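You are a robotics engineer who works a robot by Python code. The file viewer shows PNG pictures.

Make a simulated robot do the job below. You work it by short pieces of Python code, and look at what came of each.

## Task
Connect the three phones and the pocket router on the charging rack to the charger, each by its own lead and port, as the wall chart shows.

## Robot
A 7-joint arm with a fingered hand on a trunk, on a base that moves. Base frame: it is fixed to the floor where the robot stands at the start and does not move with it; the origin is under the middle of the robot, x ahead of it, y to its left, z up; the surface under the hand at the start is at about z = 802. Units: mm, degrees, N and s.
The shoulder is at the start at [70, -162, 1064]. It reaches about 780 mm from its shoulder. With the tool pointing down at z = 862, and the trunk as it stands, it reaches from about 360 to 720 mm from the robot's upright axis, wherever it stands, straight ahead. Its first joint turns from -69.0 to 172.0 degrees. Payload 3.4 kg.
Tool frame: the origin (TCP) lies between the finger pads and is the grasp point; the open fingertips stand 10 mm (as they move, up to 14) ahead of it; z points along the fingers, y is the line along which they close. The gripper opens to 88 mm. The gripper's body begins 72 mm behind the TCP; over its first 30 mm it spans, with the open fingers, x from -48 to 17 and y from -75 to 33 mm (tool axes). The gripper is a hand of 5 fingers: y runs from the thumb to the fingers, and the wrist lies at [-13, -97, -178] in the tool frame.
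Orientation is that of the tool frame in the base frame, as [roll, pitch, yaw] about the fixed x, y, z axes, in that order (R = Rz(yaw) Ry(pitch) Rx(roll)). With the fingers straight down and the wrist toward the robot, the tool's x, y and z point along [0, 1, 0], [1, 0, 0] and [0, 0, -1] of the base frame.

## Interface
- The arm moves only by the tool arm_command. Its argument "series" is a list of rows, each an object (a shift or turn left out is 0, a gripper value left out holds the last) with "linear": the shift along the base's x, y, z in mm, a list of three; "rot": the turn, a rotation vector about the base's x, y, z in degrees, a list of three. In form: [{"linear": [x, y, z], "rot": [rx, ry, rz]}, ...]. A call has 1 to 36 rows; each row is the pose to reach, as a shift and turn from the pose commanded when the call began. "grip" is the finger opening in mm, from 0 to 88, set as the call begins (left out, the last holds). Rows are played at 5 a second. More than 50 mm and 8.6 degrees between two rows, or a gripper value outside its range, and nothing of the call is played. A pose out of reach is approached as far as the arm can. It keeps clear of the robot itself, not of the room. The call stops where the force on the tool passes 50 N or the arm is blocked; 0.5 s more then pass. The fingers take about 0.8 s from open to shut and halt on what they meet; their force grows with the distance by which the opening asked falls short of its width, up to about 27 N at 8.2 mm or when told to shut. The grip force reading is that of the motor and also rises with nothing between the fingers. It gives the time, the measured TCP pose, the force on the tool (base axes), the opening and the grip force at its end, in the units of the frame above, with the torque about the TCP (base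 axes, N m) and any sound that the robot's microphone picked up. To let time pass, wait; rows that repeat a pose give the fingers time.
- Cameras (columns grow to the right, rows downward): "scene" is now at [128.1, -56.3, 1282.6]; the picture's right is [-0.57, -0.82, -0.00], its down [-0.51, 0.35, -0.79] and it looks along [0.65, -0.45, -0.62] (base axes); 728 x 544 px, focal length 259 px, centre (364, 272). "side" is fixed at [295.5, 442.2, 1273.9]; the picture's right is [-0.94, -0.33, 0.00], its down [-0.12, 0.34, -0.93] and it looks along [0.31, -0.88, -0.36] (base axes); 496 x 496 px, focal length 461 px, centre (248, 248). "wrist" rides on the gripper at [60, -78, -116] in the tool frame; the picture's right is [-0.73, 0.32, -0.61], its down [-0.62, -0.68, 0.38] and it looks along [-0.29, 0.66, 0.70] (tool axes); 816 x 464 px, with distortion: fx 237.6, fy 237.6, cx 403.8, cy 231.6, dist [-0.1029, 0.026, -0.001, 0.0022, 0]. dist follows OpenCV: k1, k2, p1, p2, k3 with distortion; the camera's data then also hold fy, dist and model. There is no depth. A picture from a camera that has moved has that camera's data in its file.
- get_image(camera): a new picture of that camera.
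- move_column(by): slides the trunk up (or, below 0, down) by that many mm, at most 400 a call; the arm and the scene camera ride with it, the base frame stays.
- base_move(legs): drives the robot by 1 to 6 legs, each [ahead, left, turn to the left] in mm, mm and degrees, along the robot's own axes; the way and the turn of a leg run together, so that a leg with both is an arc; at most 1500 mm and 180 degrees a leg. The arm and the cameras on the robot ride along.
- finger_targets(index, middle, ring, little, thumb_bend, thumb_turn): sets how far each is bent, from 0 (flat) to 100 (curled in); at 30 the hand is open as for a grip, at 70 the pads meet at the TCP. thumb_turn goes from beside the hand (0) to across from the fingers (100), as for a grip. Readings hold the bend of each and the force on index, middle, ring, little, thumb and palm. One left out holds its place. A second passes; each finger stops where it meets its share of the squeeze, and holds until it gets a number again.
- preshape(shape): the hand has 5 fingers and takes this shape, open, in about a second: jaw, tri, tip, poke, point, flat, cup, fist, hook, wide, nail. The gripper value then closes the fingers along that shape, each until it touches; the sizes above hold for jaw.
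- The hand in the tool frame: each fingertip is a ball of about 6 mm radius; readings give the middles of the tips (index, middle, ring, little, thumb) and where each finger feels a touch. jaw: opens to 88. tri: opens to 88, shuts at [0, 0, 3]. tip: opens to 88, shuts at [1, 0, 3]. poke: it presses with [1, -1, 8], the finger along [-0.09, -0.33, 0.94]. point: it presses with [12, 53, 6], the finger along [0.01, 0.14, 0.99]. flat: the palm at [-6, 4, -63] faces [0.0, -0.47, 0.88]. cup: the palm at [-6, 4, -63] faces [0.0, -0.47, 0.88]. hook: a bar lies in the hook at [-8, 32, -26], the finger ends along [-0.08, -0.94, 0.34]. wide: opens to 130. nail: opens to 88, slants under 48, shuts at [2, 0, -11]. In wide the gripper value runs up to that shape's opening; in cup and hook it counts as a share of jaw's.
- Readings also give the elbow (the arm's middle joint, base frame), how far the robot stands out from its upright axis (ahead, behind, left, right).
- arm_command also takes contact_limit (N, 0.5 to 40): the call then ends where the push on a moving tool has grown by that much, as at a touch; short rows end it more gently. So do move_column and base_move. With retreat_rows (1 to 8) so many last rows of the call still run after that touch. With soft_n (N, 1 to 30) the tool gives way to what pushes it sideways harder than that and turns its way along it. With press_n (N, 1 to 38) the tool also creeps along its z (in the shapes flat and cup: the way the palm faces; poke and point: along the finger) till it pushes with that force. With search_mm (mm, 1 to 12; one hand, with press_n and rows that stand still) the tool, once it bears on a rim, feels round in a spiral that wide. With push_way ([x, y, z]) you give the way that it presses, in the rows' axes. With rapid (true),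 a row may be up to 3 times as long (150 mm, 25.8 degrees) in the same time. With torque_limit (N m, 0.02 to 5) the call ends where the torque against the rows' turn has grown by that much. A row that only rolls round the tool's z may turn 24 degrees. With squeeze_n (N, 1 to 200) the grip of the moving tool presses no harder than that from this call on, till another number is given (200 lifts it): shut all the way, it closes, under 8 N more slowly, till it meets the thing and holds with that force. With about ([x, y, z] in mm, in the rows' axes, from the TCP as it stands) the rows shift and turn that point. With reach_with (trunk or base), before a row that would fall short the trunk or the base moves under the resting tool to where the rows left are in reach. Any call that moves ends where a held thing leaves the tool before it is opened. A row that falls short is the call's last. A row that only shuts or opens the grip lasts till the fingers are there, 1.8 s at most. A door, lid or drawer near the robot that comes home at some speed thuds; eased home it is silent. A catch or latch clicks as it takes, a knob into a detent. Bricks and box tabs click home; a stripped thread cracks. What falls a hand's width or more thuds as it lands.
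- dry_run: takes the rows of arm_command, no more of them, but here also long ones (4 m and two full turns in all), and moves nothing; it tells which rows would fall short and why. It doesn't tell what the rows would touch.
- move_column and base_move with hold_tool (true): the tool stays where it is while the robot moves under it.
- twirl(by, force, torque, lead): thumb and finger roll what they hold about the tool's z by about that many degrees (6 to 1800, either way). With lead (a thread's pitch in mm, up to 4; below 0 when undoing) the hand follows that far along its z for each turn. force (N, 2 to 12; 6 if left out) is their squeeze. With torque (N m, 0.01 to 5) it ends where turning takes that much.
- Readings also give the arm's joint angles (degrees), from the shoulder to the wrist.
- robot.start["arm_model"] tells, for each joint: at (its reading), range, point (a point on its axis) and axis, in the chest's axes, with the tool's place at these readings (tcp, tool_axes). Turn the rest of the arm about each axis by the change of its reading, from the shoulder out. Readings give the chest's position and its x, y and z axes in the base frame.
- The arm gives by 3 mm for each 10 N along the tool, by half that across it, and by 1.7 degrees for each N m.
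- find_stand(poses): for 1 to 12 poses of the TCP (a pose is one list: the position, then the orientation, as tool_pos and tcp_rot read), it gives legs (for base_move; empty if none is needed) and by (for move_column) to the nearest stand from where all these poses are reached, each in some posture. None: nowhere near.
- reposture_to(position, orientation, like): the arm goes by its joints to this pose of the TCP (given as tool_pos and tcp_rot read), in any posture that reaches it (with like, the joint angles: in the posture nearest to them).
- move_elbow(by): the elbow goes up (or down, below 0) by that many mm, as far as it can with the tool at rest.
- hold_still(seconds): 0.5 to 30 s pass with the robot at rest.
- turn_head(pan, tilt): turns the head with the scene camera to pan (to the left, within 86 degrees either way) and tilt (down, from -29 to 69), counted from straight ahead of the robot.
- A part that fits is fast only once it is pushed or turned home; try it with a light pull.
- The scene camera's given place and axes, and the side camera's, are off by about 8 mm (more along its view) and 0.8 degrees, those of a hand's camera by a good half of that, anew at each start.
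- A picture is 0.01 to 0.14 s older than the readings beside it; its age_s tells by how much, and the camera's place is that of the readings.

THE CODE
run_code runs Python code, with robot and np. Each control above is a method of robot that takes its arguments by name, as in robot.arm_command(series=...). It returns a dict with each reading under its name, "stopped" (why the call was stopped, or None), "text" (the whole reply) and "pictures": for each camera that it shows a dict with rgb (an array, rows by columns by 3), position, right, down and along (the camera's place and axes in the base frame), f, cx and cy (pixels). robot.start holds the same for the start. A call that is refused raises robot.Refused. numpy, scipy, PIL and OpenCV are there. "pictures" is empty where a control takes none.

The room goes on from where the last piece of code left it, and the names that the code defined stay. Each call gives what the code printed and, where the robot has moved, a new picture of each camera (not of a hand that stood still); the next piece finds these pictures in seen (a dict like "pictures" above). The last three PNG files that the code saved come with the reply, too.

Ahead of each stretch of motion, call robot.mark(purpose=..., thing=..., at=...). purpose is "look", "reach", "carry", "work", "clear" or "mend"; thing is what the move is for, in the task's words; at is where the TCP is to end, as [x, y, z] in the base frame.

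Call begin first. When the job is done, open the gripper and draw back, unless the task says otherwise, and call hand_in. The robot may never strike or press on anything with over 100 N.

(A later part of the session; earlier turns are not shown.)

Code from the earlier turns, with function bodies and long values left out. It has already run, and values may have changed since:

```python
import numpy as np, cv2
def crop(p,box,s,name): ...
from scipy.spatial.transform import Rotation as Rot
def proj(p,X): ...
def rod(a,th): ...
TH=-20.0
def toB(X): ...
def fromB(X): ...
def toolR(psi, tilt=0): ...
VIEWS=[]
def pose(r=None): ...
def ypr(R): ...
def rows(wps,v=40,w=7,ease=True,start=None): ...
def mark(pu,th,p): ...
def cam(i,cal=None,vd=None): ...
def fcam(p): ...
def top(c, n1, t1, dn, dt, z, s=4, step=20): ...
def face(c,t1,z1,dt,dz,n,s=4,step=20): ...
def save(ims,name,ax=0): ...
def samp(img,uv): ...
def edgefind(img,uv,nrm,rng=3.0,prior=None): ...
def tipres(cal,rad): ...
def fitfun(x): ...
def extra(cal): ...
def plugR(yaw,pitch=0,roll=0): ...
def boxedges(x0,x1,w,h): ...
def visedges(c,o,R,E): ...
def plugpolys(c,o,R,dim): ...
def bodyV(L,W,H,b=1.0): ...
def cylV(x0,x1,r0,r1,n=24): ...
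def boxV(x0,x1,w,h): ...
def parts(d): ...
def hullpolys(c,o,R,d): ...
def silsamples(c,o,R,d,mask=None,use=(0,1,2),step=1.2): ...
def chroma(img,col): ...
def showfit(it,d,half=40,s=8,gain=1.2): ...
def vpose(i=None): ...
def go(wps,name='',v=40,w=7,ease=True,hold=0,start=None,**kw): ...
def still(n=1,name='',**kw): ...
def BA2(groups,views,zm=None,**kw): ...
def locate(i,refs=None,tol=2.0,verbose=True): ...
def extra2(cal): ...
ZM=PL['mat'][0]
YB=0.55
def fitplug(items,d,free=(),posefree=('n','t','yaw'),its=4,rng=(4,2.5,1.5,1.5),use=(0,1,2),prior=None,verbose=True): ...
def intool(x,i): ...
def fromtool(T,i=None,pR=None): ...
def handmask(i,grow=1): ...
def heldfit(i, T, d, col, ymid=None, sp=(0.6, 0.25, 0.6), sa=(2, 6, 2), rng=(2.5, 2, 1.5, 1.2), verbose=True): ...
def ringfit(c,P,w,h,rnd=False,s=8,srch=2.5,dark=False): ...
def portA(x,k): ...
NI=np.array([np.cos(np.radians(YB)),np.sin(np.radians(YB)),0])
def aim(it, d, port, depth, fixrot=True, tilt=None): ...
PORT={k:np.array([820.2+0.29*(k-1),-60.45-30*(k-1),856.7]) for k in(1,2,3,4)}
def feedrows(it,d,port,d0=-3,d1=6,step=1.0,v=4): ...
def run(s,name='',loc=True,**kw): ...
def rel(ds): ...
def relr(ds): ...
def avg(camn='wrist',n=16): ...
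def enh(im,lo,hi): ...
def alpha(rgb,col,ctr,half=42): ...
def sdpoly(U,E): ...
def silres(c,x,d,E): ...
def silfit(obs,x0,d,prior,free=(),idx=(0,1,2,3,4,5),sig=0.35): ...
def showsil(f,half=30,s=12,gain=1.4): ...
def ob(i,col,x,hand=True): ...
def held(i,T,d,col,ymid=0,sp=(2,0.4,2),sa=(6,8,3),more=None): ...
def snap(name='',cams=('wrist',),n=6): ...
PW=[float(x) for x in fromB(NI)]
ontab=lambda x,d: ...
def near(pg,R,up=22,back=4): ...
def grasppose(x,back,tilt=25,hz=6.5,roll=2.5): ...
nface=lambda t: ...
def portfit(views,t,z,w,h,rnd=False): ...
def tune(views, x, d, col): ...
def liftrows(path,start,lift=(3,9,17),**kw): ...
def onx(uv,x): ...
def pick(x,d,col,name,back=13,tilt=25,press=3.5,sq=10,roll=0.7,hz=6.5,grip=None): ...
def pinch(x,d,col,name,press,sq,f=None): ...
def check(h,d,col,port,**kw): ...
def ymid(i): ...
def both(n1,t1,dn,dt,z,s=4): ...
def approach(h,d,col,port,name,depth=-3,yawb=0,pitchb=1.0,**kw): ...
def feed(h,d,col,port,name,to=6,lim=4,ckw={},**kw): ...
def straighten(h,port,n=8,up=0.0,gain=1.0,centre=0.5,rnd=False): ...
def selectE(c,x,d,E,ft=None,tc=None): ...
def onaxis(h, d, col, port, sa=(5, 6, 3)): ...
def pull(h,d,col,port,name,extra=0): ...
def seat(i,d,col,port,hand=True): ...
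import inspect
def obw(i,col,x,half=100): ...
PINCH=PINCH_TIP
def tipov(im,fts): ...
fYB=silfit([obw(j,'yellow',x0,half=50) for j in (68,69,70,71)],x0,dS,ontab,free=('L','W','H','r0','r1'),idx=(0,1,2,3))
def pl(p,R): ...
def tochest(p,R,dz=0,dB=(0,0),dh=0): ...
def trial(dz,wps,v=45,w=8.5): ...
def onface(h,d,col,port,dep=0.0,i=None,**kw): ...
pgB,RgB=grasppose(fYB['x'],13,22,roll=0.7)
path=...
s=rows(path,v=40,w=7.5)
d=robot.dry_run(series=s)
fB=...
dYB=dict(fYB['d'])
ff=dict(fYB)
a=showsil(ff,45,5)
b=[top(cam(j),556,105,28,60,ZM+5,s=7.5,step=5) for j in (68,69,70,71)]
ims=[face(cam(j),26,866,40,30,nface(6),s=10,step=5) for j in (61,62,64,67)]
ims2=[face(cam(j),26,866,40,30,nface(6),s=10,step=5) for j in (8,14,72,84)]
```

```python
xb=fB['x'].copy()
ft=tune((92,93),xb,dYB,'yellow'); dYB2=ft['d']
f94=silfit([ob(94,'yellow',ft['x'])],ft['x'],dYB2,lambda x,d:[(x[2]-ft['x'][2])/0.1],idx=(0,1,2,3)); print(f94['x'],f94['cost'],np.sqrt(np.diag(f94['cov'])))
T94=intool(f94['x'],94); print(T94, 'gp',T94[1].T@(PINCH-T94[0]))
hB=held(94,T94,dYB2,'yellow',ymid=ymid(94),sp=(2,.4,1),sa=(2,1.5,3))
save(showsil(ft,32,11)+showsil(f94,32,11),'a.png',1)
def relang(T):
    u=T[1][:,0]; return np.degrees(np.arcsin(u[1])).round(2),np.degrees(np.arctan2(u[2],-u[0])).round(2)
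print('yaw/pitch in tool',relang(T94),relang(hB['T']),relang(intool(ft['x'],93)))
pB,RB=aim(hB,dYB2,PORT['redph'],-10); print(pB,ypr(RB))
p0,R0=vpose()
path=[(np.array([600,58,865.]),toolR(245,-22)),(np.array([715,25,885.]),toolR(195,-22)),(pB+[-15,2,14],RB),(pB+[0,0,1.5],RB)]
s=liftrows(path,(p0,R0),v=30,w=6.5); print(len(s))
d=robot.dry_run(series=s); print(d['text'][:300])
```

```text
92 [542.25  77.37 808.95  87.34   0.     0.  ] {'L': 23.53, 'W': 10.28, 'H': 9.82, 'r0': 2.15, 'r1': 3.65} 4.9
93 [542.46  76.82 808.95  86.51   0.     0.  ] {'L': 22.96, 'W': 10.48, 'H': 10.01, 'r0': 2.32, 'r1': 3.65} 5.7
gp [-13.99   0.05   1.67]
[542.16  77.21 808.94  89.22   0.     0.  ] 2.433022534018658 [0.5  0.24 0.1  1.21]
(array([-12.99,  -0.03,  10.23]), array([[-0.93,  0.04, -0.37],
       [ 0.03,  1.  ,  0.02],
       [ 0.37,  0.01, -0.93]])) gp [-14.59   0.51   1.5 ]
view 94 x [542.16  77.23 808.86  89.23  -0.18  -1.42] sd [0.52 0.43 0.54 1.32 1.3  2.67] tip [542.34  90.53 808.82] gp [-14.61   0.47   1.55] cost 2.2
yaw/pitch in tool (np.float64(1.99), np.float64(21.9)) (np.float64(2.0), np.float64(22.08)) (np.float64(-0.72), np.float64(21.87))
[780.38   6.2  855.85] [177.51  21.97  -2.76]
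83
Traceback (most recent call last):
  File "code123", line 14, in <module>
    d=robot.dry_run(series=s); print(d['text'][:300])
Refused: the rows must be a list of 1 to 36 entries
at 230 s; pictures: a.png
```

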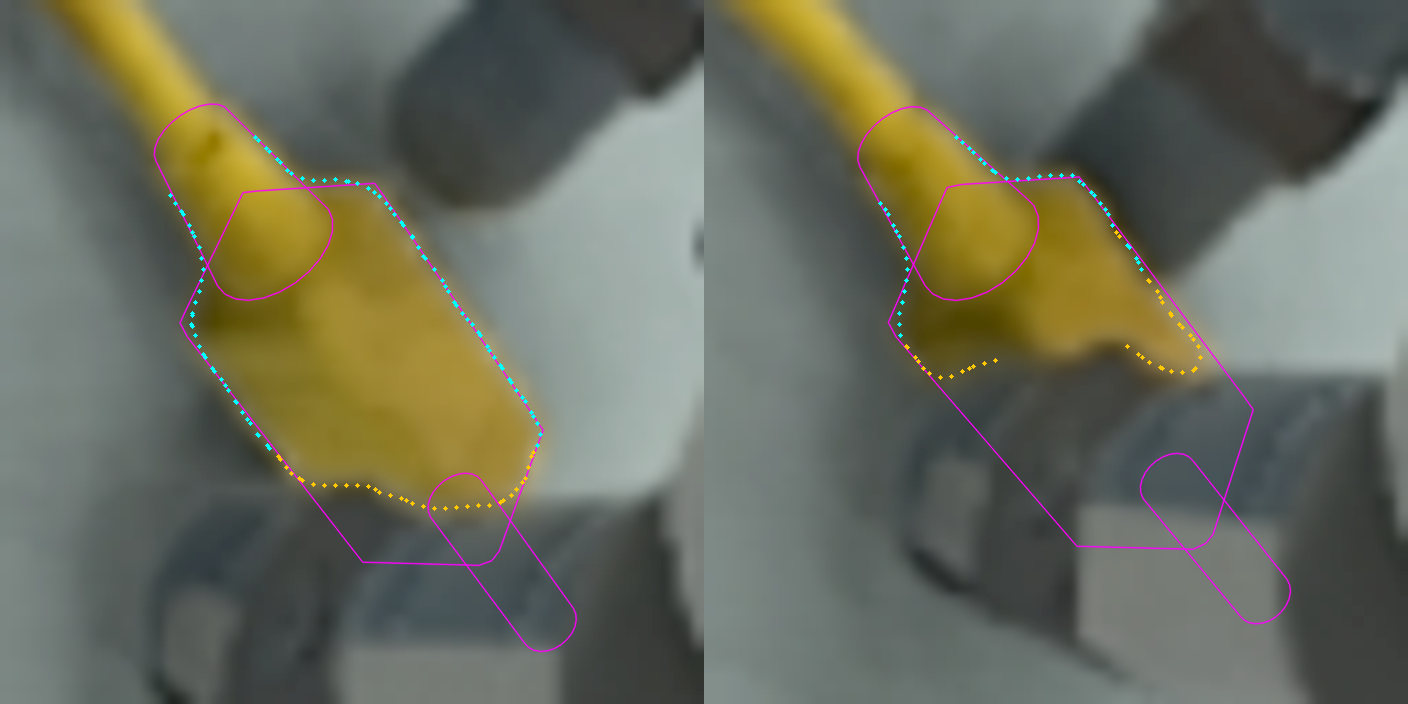

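```python
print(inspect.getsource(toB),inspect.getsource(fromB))
import builtins,types
used={}
def names(co):
    s=set(co.co_names)
    for k in co.co_consts:
        if isinstance(k,types.CodeType): s|=names(k)
    return s
G=globals()
for k,v in list(G.items()):
    if isinstance(v,types.FunctionType) and v.__code__.co_filename.startswith('code'):
        for n_ in names(v.__code__):
            if n_ in G and not callable(G[n_]) and not isinstance(G[n_],types.ModuleType): used.setdefault(n_,[]).append(k)
for k,v in used.items(): print(k,v[:6])
print(TH)
```

```text
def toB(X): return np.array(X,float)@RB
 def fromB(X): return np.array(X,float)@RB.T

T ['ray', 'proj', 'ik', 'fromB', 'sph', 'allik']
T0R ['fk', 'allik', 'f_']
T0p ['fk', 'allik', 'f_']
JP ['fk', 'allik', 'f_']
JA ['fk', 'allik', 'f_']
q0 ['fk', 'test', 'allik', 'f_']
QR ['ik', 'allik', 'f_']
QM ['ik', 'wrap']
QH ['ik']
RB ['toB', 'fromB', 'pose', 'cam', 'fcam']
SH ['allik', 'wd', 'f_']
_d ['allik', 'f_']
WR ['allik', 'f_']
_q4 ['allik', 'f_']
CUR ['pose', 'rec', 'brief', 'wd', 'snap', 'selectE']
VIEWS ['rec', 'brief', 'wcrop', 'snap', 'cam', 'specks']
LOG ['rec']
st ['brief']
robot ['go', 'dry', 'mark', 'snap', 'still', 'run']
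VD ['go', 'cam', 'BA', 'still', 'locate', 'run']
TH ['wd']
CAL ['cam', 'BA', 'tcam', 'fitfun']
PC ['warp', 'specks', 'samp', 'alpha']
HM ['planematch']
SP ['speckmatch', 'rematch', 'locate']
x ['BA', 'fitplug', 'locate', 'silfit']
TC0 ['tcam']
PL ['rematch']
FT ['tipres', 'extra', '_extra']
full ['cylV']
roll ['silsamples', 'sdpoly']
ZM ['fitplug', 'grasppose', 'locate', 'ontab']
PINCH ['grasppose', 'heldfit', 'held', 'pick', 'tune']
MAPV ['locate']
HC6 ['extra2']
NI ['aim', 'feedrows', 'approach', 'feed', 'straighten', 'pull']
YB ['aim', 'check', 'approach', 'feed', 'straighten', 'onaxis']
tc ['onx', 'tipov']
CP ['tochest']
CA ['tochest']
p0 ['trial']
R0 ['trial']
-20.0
at 230 s; pictures: none, as the robot has not moved
```

```python
RB=rod(np.array([0,0,1.]),np.radians(TH))
print(pose()[0],ypr(pose()[1]),vpose()[0],ypr(vpose()[1]))
assert np.allclose(pose()[0],[539.07,59.46,812.7],atol=0.05)
pBa,RBa=aim(hB,dYB2,PORT['redph'],-10); print(pBa,ypr(RBa))
p0,R0=vpose()
path=[(np.array([600,58,865.]),toolR(245,-22)),(np.array([715,25,885.]),toolR(195,-22)),(pBa+[-15,2,14],RBa),(pBa+[0,0,1.5],RBa)]
s=liftrows(path,(p0,R0),v=30,w=6.5); print(len(s))
d=robot.dry_run(series=s); print(d['text'][:300]); print(s[-1])
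```

```text
[539.07  59.46 812.7 ] [266.7  22.   -1.3] [541.46  61.36 813.6 ] [266.77  21.86  -1.22]
[780.38   6.2  855.85] [177.51  21.97  -2.76]
20
every row is in reach
fingertips at the last pose, as now bent (base frame): [[737.0, -255.0, 851.0], [723.0, -263.0, 897.0], [732.0, -271.0, 907.0], [738.0, -273.0, 917.0], [732.0, -272.0, 853.0]]
{'linear': [205.64598105390493, -133.55410235101562, 43.74836169788523], 'rot': [1.514771708555847, 0.483317165995743, -88.6783831921367]}
at 230 s; pictures: scene, wrist, side
```

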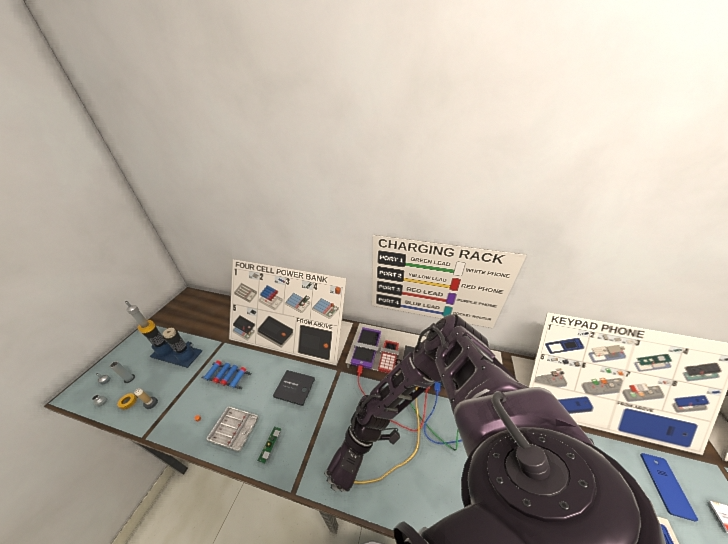

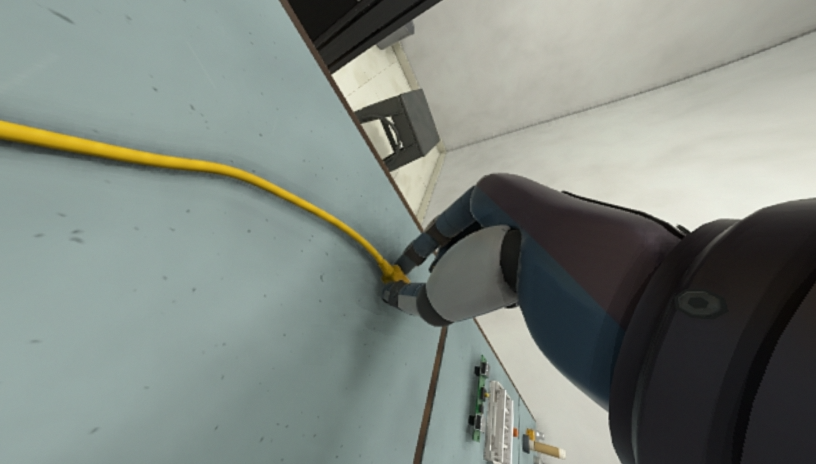

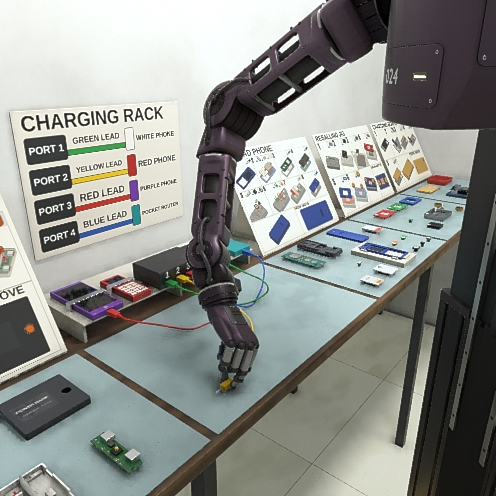

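```python
mark('carry','yellow lead: barrel plug to the red phone',pBa)
r=run(s,'pre redph'); hB2=check(hB,dYB2,'yellow',PORT['redph'],sa=(2,8,3)); print(relang(hB2['T']),ymid(len(VIEWS)-1))
save(showsil(hB2,40,10),'a.png',1)
sd_=fcam(robot.get_image(camera='side')['pictures']['side']); u=proj(sd_,[PORT['redph']+[-20,0,0]])[0]
crop(np.clip(sd_['rgb'],0,255).astype(np.uint8),(int(u[0])-35,int(u[1])-35,int(u[0])+35,int(u[1])+35),11,'b.png')
```

```text
t 234.7 stop None | p [779.92   4.73 854.7 ] ypr [177.5  21.7  -2.7] | F [-0.9   0.42  0.3 ] T [0.05 0.03 0.01] | w 6.1 ff 4.0 [4.6, 0.0, 0.1, 0.0, 4.5, 0.0] | q [ 28.  63. -81.  87. -26. -16.  68.] view 95
    touch [[0.0, 4.7, 3.4], None, None, None, [0.0, -6.2, 4.1]]
    joints allow a turn about the tool's z of [170.0, -240.0]
locate 95 51 of 79 shift [ 0.62  0.63  0.43 -0.08  0.02 -0.07] sd [0.05 0.06 0.1 ] mad 0.1425
vpose [781.25   5.55 855.13] [177.49  21.81  -2.59]
view 95 x [797.27   4.96 850.96   0.97   2.79   0.25] sd [0.48 0.6  0.71 1.79 2.19 2.3 ] tip [810.55   5.19 851.61] gp [-14.67   0.94   1.73] cost 2.5
   depth,left,up [-9.03 -0.93  0.46] tips [0.7, 7.9, 3.1] [-1.0, -10.7, 3.6]
(np.float64(2.62), np.float64(19.15)) -0.8249999999999997
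at 235 s; pictures: scene, wrist, side, a.png, b.png
```

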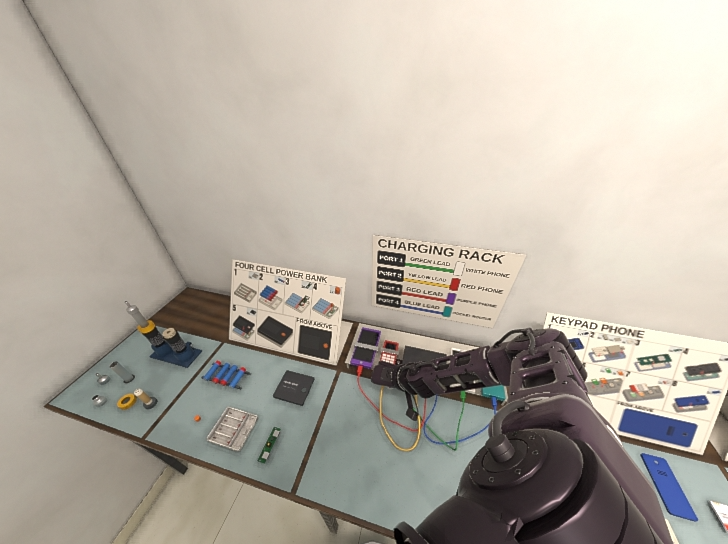

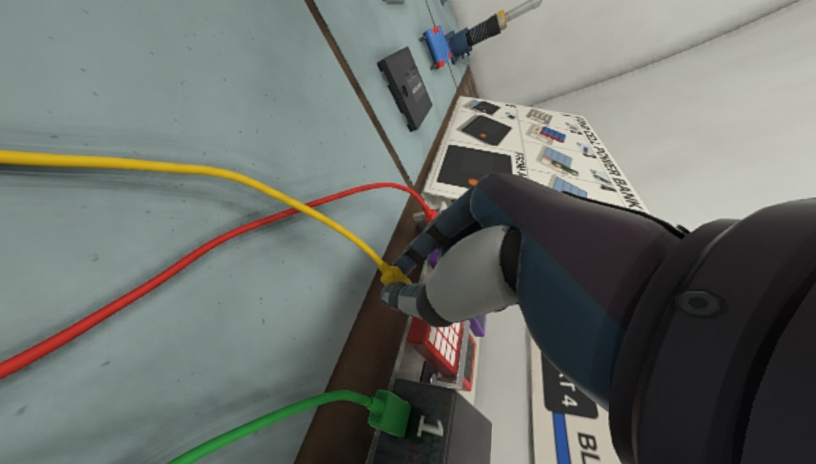

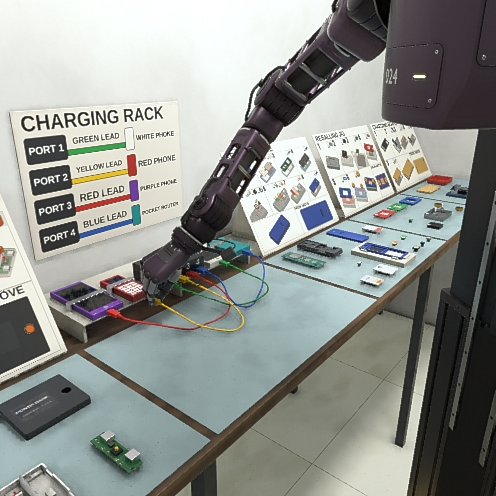

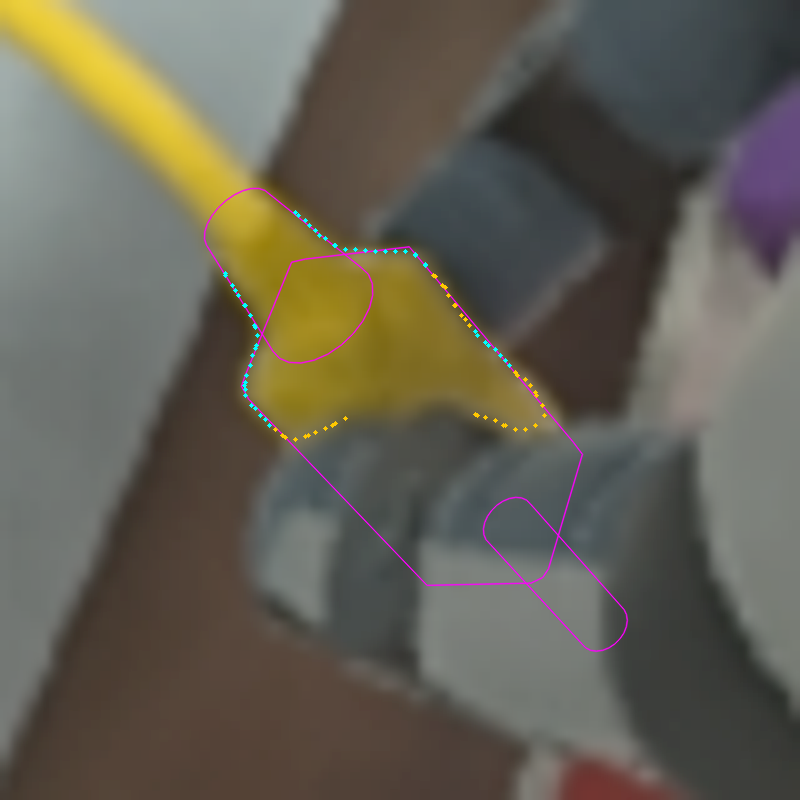

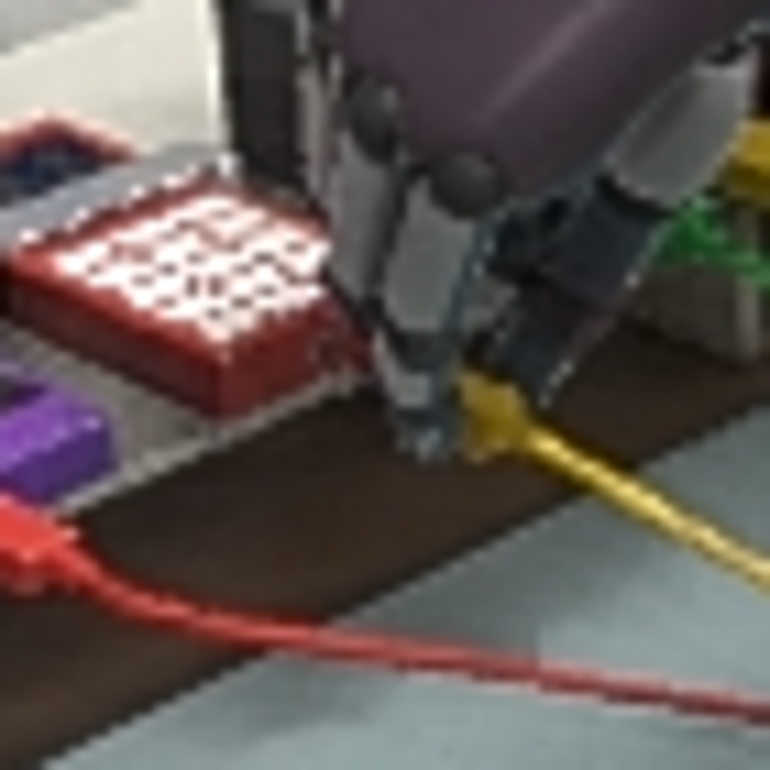

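```python
def approach2(h,d,col,port,name,depth=-2.5,pitchb=0.5,ckw={},**kw):
    T_=h['T']; R_=plugR(YB,pitchb,h['x'][5])@T_[1].T; p_=port+NI*depth-R_@(T_[0]+T_[1]@[d['l'],0,0])
    s_=rows([(p_-NI*2.0,R_),(p_,R_)],v=2.5,w=2.5,ease=False,start=vpose()); run(s_,name,**kw); return check(h,d,col,port,**ckw)
mark('work','yellow lead: barrel plug into the red phone',pBa+NI*23)
hB3=approach2(hB2,dYB2,'yellow',PORT['redph'],'mouth redph',depth=-3,ckw=dict(sa=(2,6,3)),contact_limit=4,squeeze_n=12); print(relang(hB3['T']),ymid(len(VIEWS)-1))
save(showsil(hB3,40,10),'a.png',1)
def sidecrop(name='b.png'):
    c_=fcam(robot.get_image(camera='side')['pictures']['side']); u_=proj(c_,[PORT['redph']+[-20,0,0]])[0]
    crop(np.clip(c_['rgb'],0,255).astype(np.uint8),(int(u_[0])-25,int(u_[1])-25,int(u_[0])+25,int(u_[1])+25),14,name)
sidecrop()
```

```text
t 235.7 stop None | p [786.83   5.33 855.3 ] ypr [177.2  19.6  -2.1] | F [ 1.36  0.07 -0.3 ] T [ 0.04 -0.01  0.01] | w 4.0 ff 5.5 [5.7, 0.0, 0.0, 0.0, 5.6, 0.1] | q [ 32.  63. -84.  86. -21. -13.  67.] view 96
    touch [[1.4, 3.8, 3.9], None, None, None, [-0.1, -7.6, 2.8]]
    joints allow a turn about the tool's z of [340.0, -270.0]
locate 96 53 of 90 shift [-0.69  0.69  1.37  0.05  0.02  0.07] sd [0.06 0.06 0.11] mad 0.1275
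vpose [786.69   6.36 857.25] [177.21  19.62  -2.05]
view 96 x [801.68   4.95 851.79  -0.23  -2.27   0.92] sd [0.48 0.59 0.68 1.76 2.08 2.42] tip [814.97   4.9  851.27] gp [-13.93   1.45   1.68] cost 3.2
   depth,left,up [-4.62 -1.26  0.12] tips [1.3, 8.2, 4.0] [0.0, -11.4, 3.6]
(np.float64(1.79), np.float64(21.96)) -1.5000000000000002
at 236 s; pictures: scene, wrist, side, a.png, b.png
```

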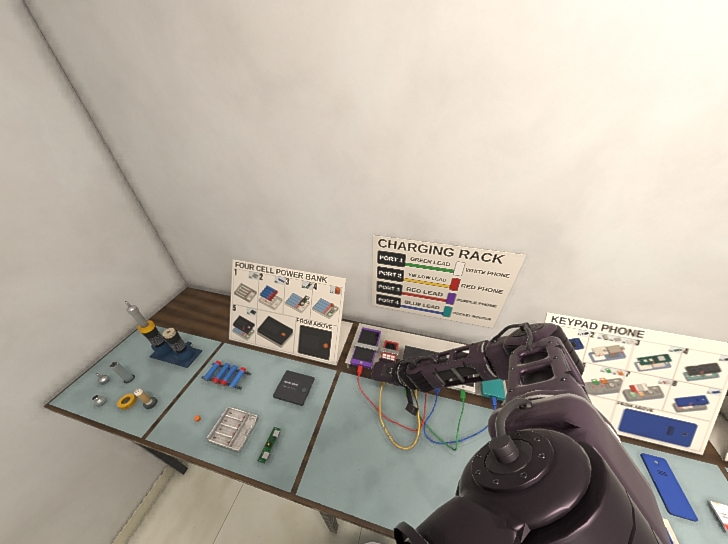

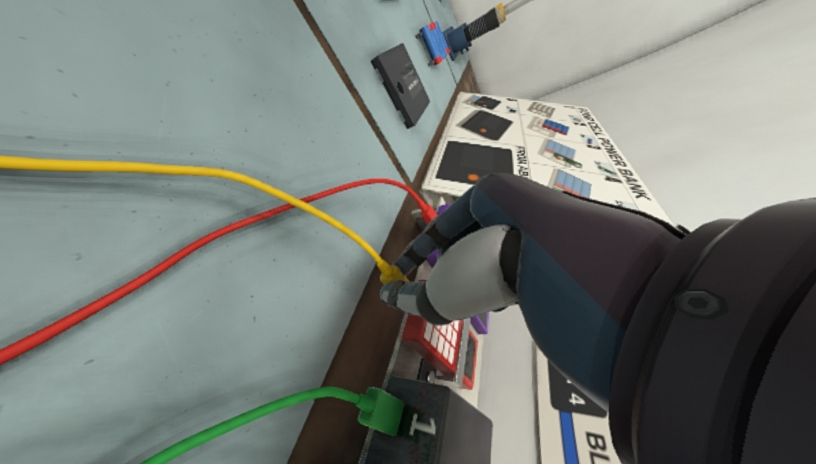

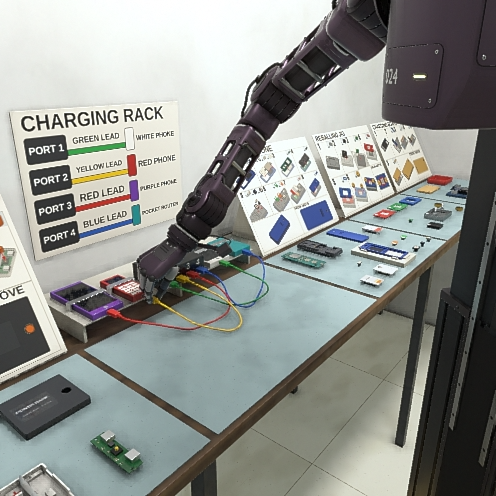

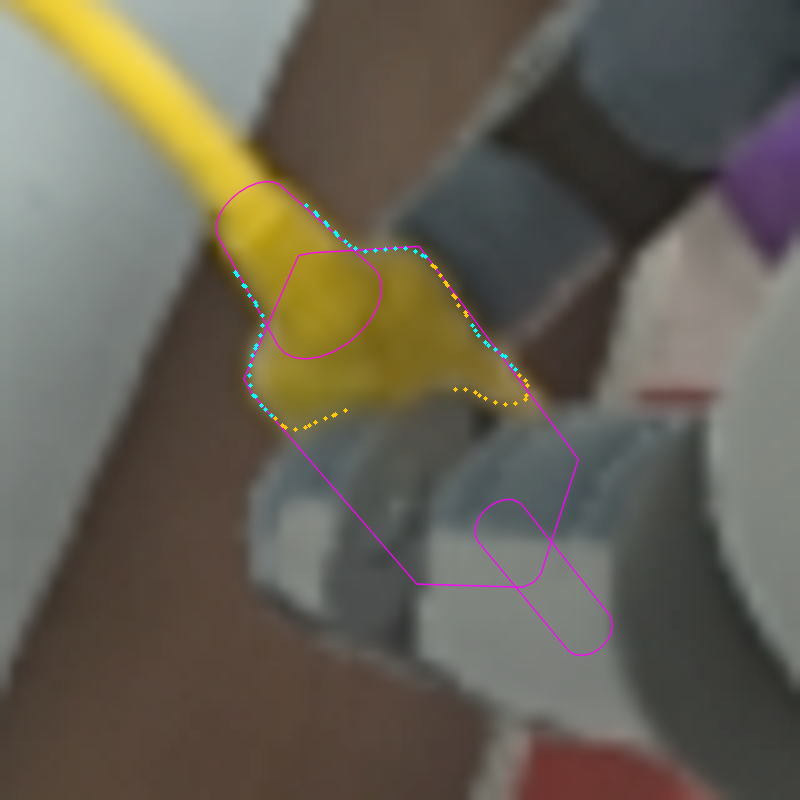

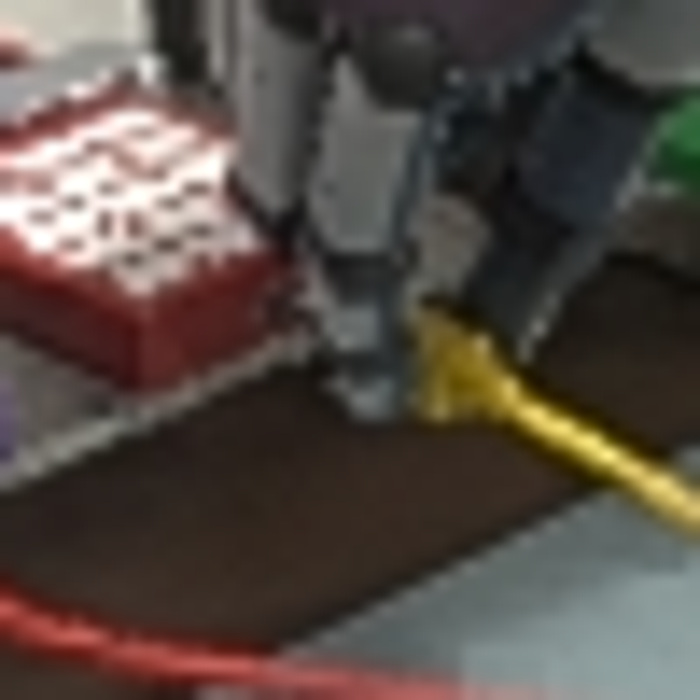

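```python
h=held(96,hB3['T'],dYB2,'yellow',ymid=-0.75,sp=(2,.4,2),sa=(2,6,3)); h['e']=(h['tip']-PORT['redph'])@plugR(YB); print(h['e'])
def feed2(h,port,to,step=1.2,pitchb=0.5):
    x=h['x']; p_,R_=vpose(); dR_=plugR(YB,pitchb,x[5])@plugR(*x[3:]).T; e_=h['e']
    dl=port+NI*e_[0]+dR_@(p_-h['tip'])-p_; rv=Rot.from_matrix(dR_).as_rotvec(degrees=True); print('shift',dl,'turn',rv)
    n=int(np.ceil((to-e_[0])/step))
    return relr([np.r_[dl*0.7+NI*0.3,rv*0.7],np.r_[dl+NI*0.8,rv]]+[np.r_[dl+NI*(0.8+step*k),rv] for k in range(1,n)])
r=run(feed2(h,PORT['redph'],12),'feed redph',contact_limit=3.5)
hB4=check(h,dYB2,'yellow',PORT['redph'],sa=(3,6,3)); hB4o=onaxis(hB4,dYB2,'yellow',PORT['redph']); print(ymid(len(VIEWS)-1))
save(showsil(hB4,40,10),'a.png',1); sidecrop()
```

```text
view 96 x [802.37   5.47 851.3   -0.57  -1.56   1.64] sd [0.49 0.58 0.68 1.73 2.08 2.34] tip [815.67   5.34 850.94] gp [-14.62   0.89   2.32] cost 3.2
[-3.91 -0.83 -0.21]
shift [-0.23  0.26 -0.83] turn [-0.   -2.06  1.12]
t 238.6 stop stopped in row 12: the force on the tool changed by as much as was asked; the commanded pose now lies on the row's line, as far along as the tool got | p [792.98   5.98 856.2 ] ypr [178.1  21.7  -2.4] | F [-2.87  0.87 -0.3 ] T [ 0.05 -0.    0.  ] | w 4.9 ff 11.2 [11.4, 0.1, 0.0, 0.0, 11.2, 0.0] | q [ 30.  62. -82.  84. -24. -13.  67.] view 97
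    touch [[1.6, 5.5, 3.6], None, None, None, [0.1, -5.9, 1.4]]
    joints allow a turn about the tool's z of [340.0, -260.0]
    stopped in row 12 the force on the tool changed by as much as was asked; the commanded pose now lies on the row's line, as far along as the tool got
locate 97 53 of 94 shift [ 0.7   0.89  0.88  0.07 -0.03  0.08] sd [0.06 0.06 0.1 ] mad 0.1325
vpose [794.74   6.72 856.46] [178.1   21.68  -2.32]
view 97 x [809.99   6.34 850.99  -0.32  -0.36   1.73] sd [0.51 0.74 0.88 2.35 2.72 2.44] tip [823.29   6.27 850.9 ] gp [-14.     0.46   2.21] cost 1.3
   depth,left,up [ 3.72  0.03 -0.25] tips [1.3, 8.2, 4.0] [-0.1, -10.4, 1.5]
view 97 x [809.77   6.22 851.21  -0.12  -0.37   1.73] sd [0.81 0.35 0.38 1.33 1.47 2.41] tip [823.07   6.19 851.12] gp [-13.78   0.62   1.98] cost 1.2
   on axis: depth,left,up [ 3.5  -0.04 -0.03]
-0.40000000000000036
at 239 s; pictures: scene, wrist, side, a.png, b.png
```

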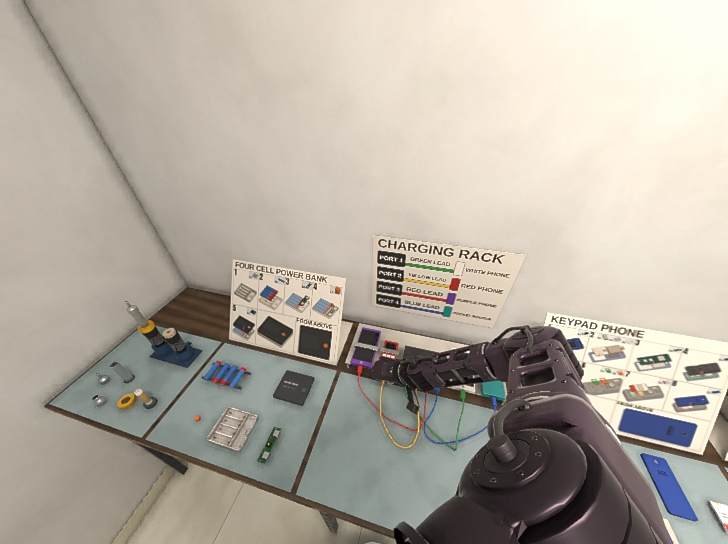

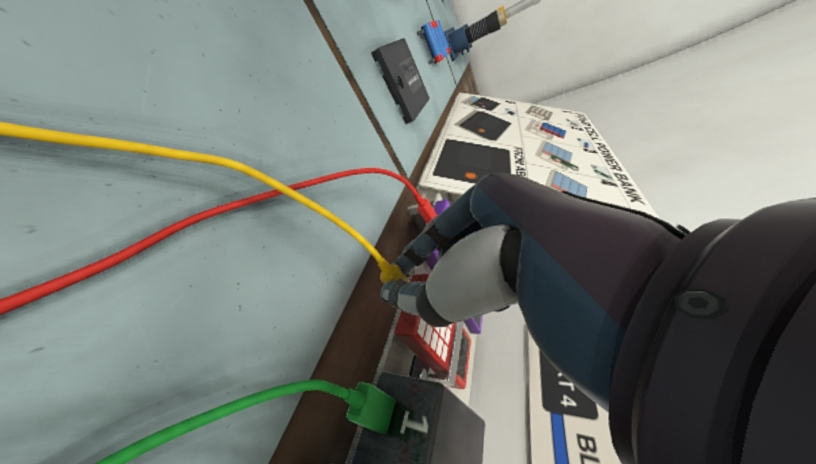

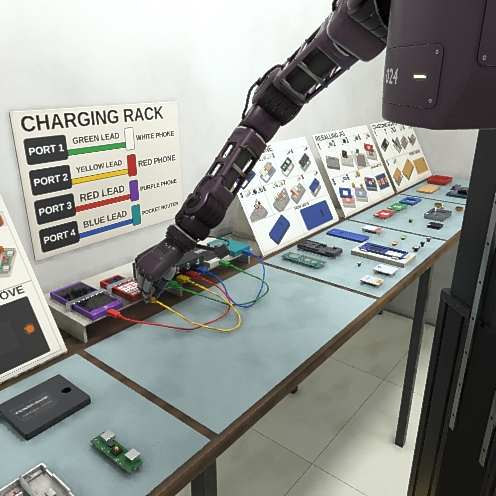

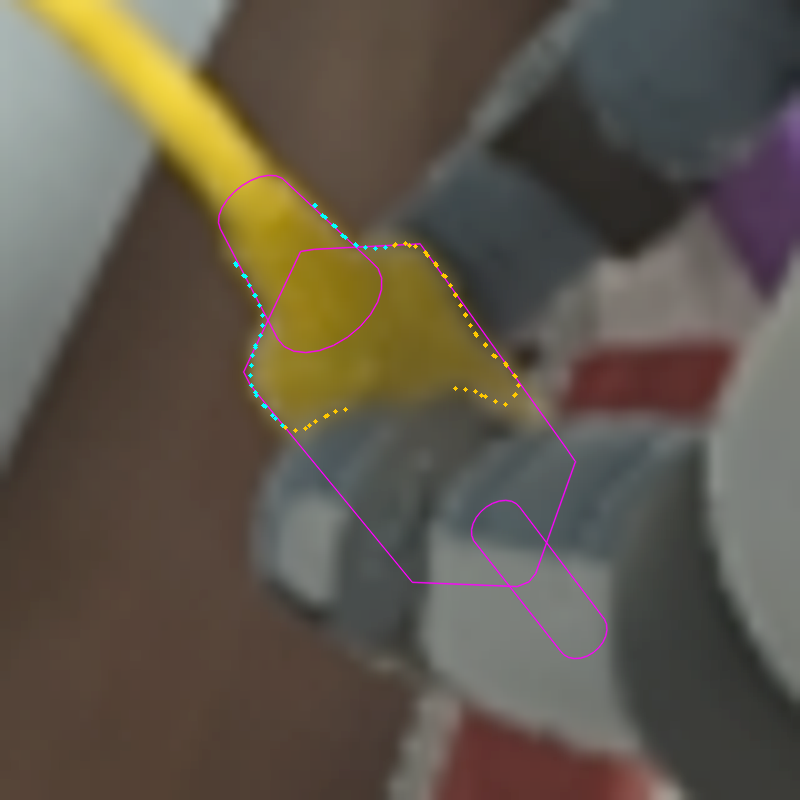

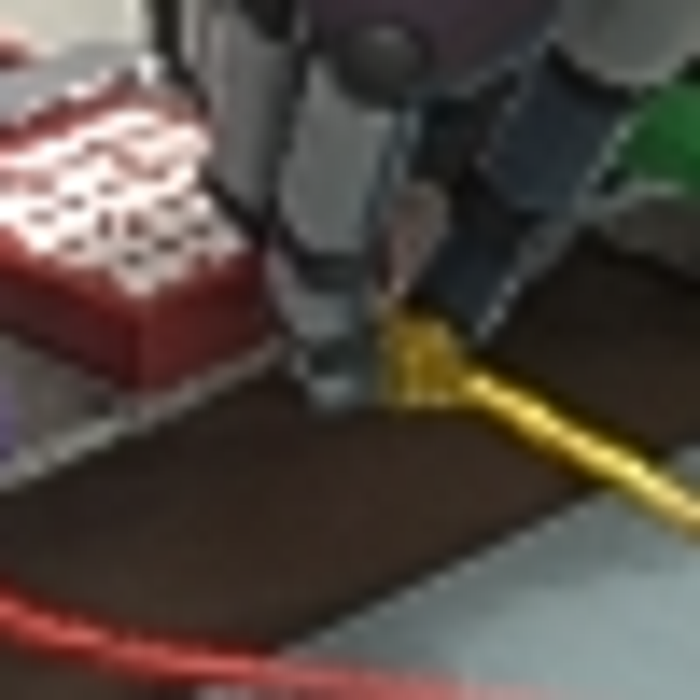

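```python
r=run(straighten(hB4o,PORT['redph'],n=13,gain=0.5,rnd=True),'press redph',press_n=14,push_way=PW,squeeze_n=23)
print([l for l in r['text'].split('\n') if 'heard' in l])
hB5=onaxis(hB4o,dYB2,'yellow',PORT['redph'])
save(showsil(hB5,40,10),'a.png',1); sidecrop()
```

```text
shift [ 0.   -0.31 -0.17] turn [ 0.   -0.18  0.34]
t 241.5 stop None | p [804.36   6.29 855.8 ] ypr [178.8  21.6  -2.6] | F [-11.29  -0.28  -0.7 ] T [0.01 0.07 0.01] | w 3.7 ff 22.7 [23.8, 0.0, 0.0, 0.0, 23.7, 0.0] | q [ 30.  62. -80.  81. -25.  -8.  67.] view 98
    mean force [-9.08, 3.55, 0.16]
    touch [[0.9, 5.8, 2.9], None, None, None, [0.1, -6.0, 1.6]]
    joints allow a turn about the tool's z of [340.0, -260.0]
    heard snap
locate 98 47 of 79 shift [ 0.55  0.7   0.67  0.07  0.06 -0.  ] sd [0.06 0.06 0.11] mad 0.1325
vpose [805.9    6.97 856.42] [178.85  21.54  -2.58]
['heard: snap']
view 98 x [818.93   6.33 851.29  -0.09  -0.82   0.86] sd [0.79 0.35 0.39 1.36 1.44 2.44] tip [832.23   6.31 851.1 ] gp [-11.8    0.78   1.79] cost 3.7
   on axis: depth,left,up [12.66 -0.01 -0.05]
at 242 s; pictures: scene, wrist, side, a.png, b.png
```

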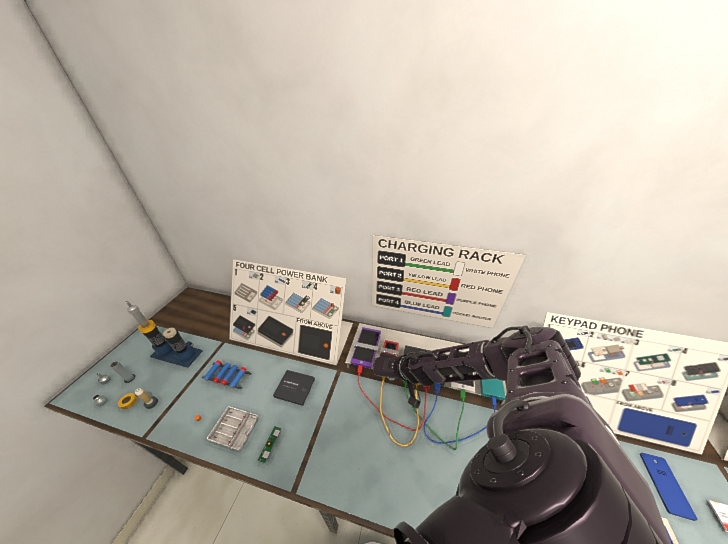

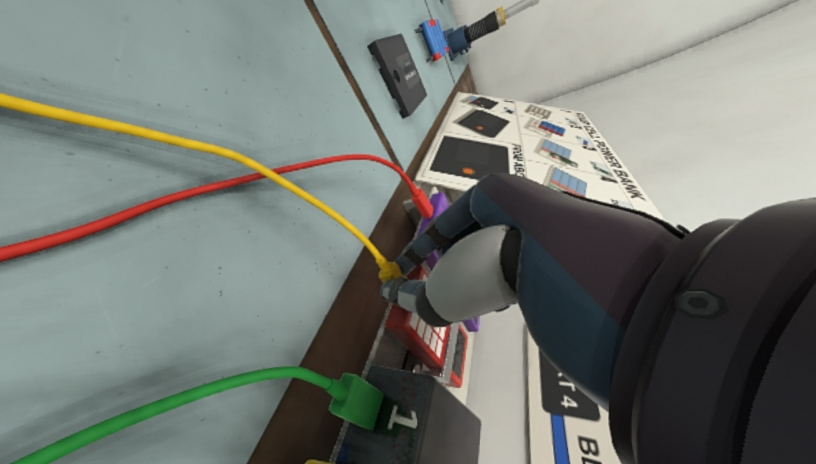

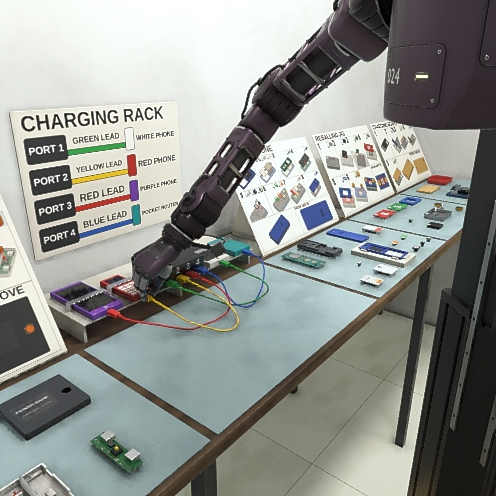

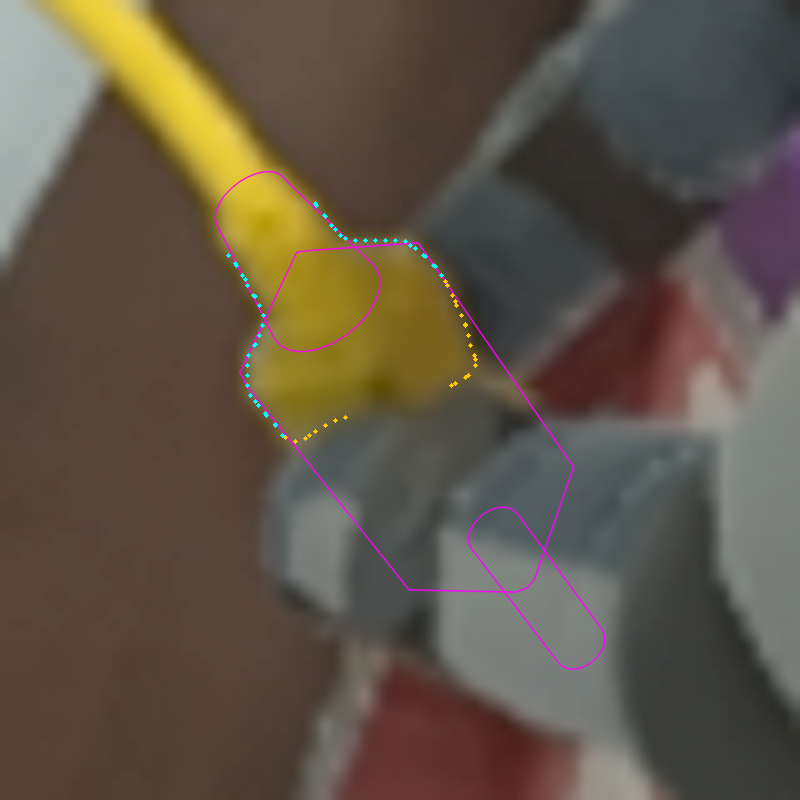

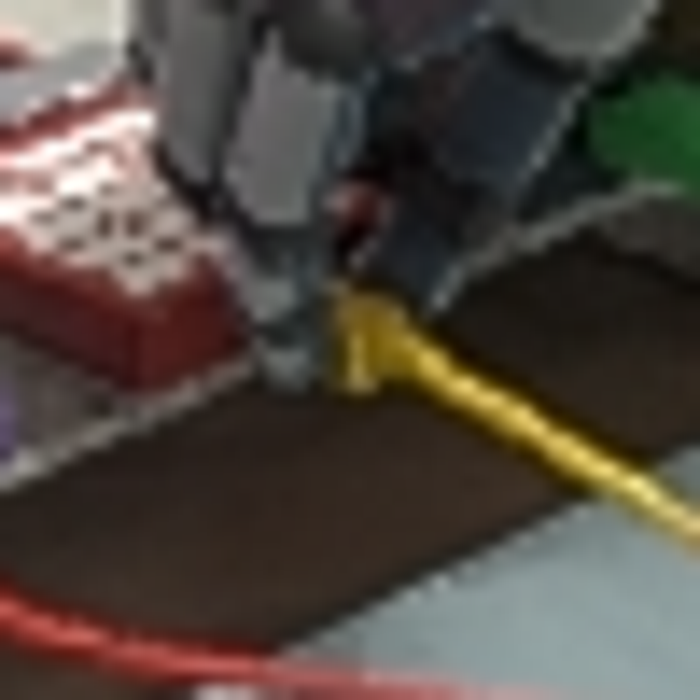

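```python
hB6=pull(hB5,dYB2,'yellow',PORT['redph'],'pull redph',extra=3.3)
save(showsil(hB6,40,10),'a.png',1)
```

```text
t 242.5 stop None | p [801.11   4.68 855.2 ] ypr [178.5  22.   -2.6] | F [ 0.17 -0.47 -1.4 ] T [ 0.02 -0.   -0.03] | w 3.1 ff 23.5 [22.2, 0.0, 0.0, 0.0, 21.5, 0.1] | q [ 29.  62. -80.  82. -25. -11.  66.] view 99
    touch [[0.9, 5.6, 3.1], None, None, None, [-1.5, -6.1, 1.9]]
    joints allow a turn about the tool's z of [340.0, -260.0]
locate 99 48 of 83 shift [ 0.53  1.13  1.04 -0.    0.04 -0.07] sd [0.06 0.07 0.11] mad 0.165
vpose [803.4    6.53 856.18] [178.48  22.07  -2.51]
view 99 x [818.25   5.92 851.63   2.06  -1.72  -1.29] sd [0.93 0.37 0.43 1.53 1.61 2.58] tip [831.54   6.4  851.23] gp [-13.57   1.19   1.02] cost 4.2
   on axis: depth,left,up [11.97  0.08  0.08]
at 243 s; pictures: scene, wrist, side, a.png
```

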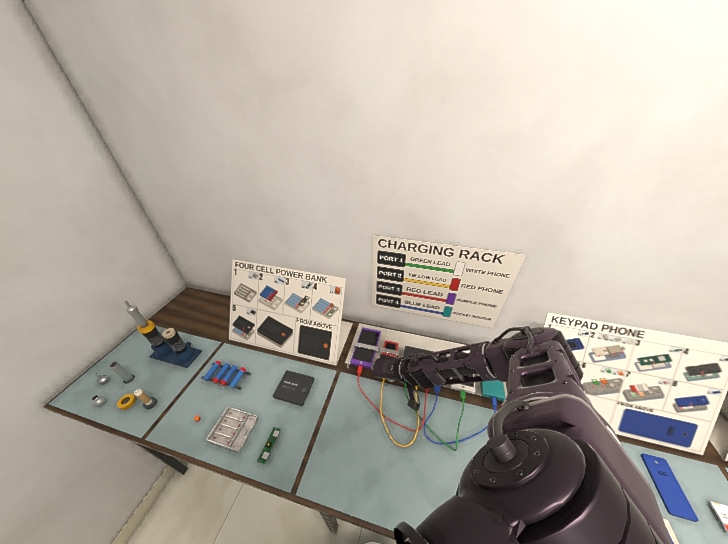

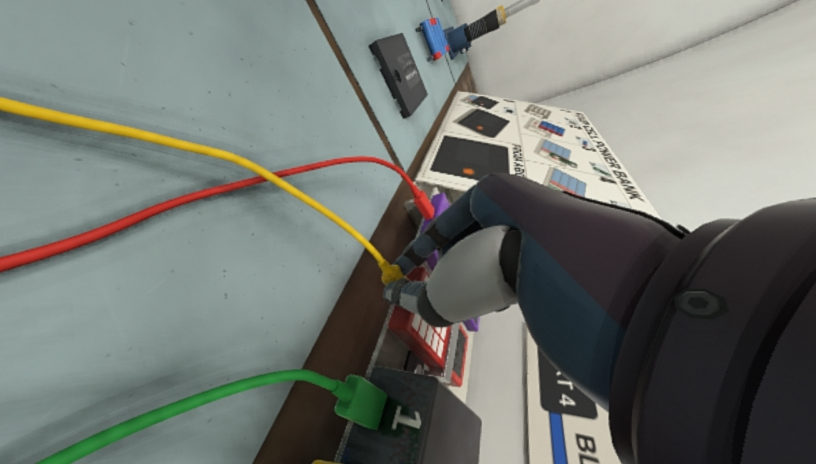

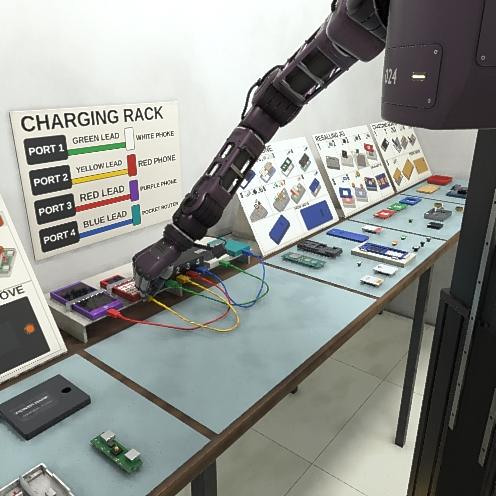

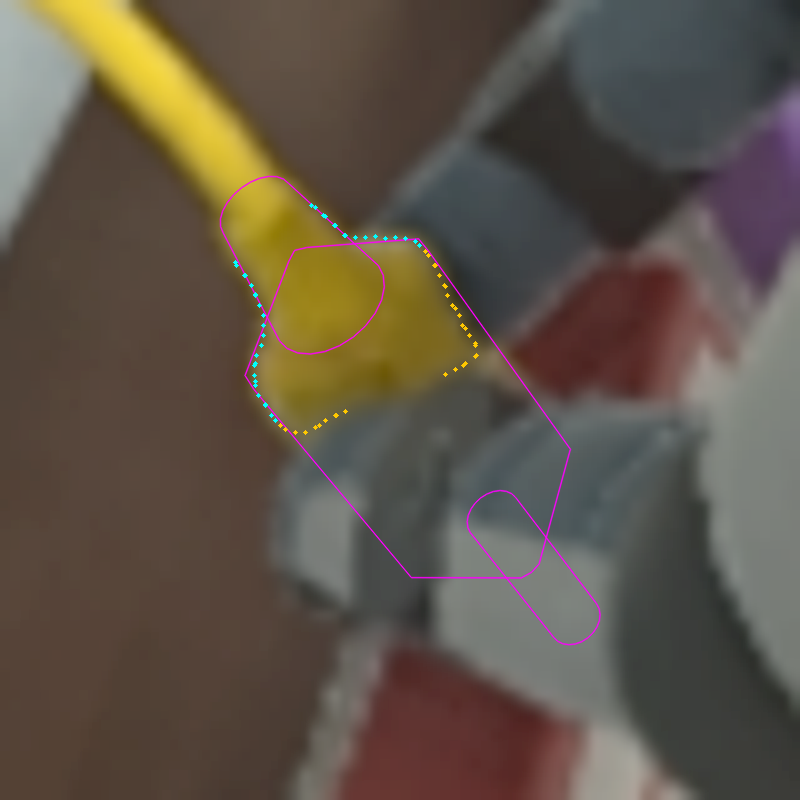

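```python
r=run(rel([-NI*0.8,-NI*1.6+[0,0,-0.3],-NI*1.6+[0,0,-0.3]]),'pull redph b'); hB7=onaxis(hB6,dYB2,'yellow',PORT['redph'])
```

```text
t 243.2 stop None | p [800.99   4.42 855.4 ] ypr [178.4  22.1  -2.4] | F [ 3.17 -0.23 -1.7 ] T [-0.01 -0.   -0.05] | w 3.1 ff 23.3 [21.0, 0.0, 0.0, 0.0, 21.7, 0.0] | q [ 29.  62. -80.  83. -25. -11.  66.] view 100
    touch [[1.3, 5.1, 3.9], None, None, None, [-1.9, -6.0, 2.5]]
    joints allow a turn about the tool's z of [340.0, -260.0]
locate 100 42 of 74 shift [1.22 1.63 0.1  0.02 0.03 0.01] sd [0.06 0.07 0.11] mad 0.14
vpose [802.66   6.31 855.7 ] [178.36  22.14  -2.46]
view 100 x [818.28   5.72 851.46   2.66  -1.33  -2.71] sd [0.91 0.36 0.42 1.46 1.56 2.64] tip [831.56   6.34 851.15] gp [-14.31   1.32   0.83] cost 1.7
   on axis: depth,left,up [11.99  0.03  0.  ]
at 243 s; pictures: scene, wrist, side
```

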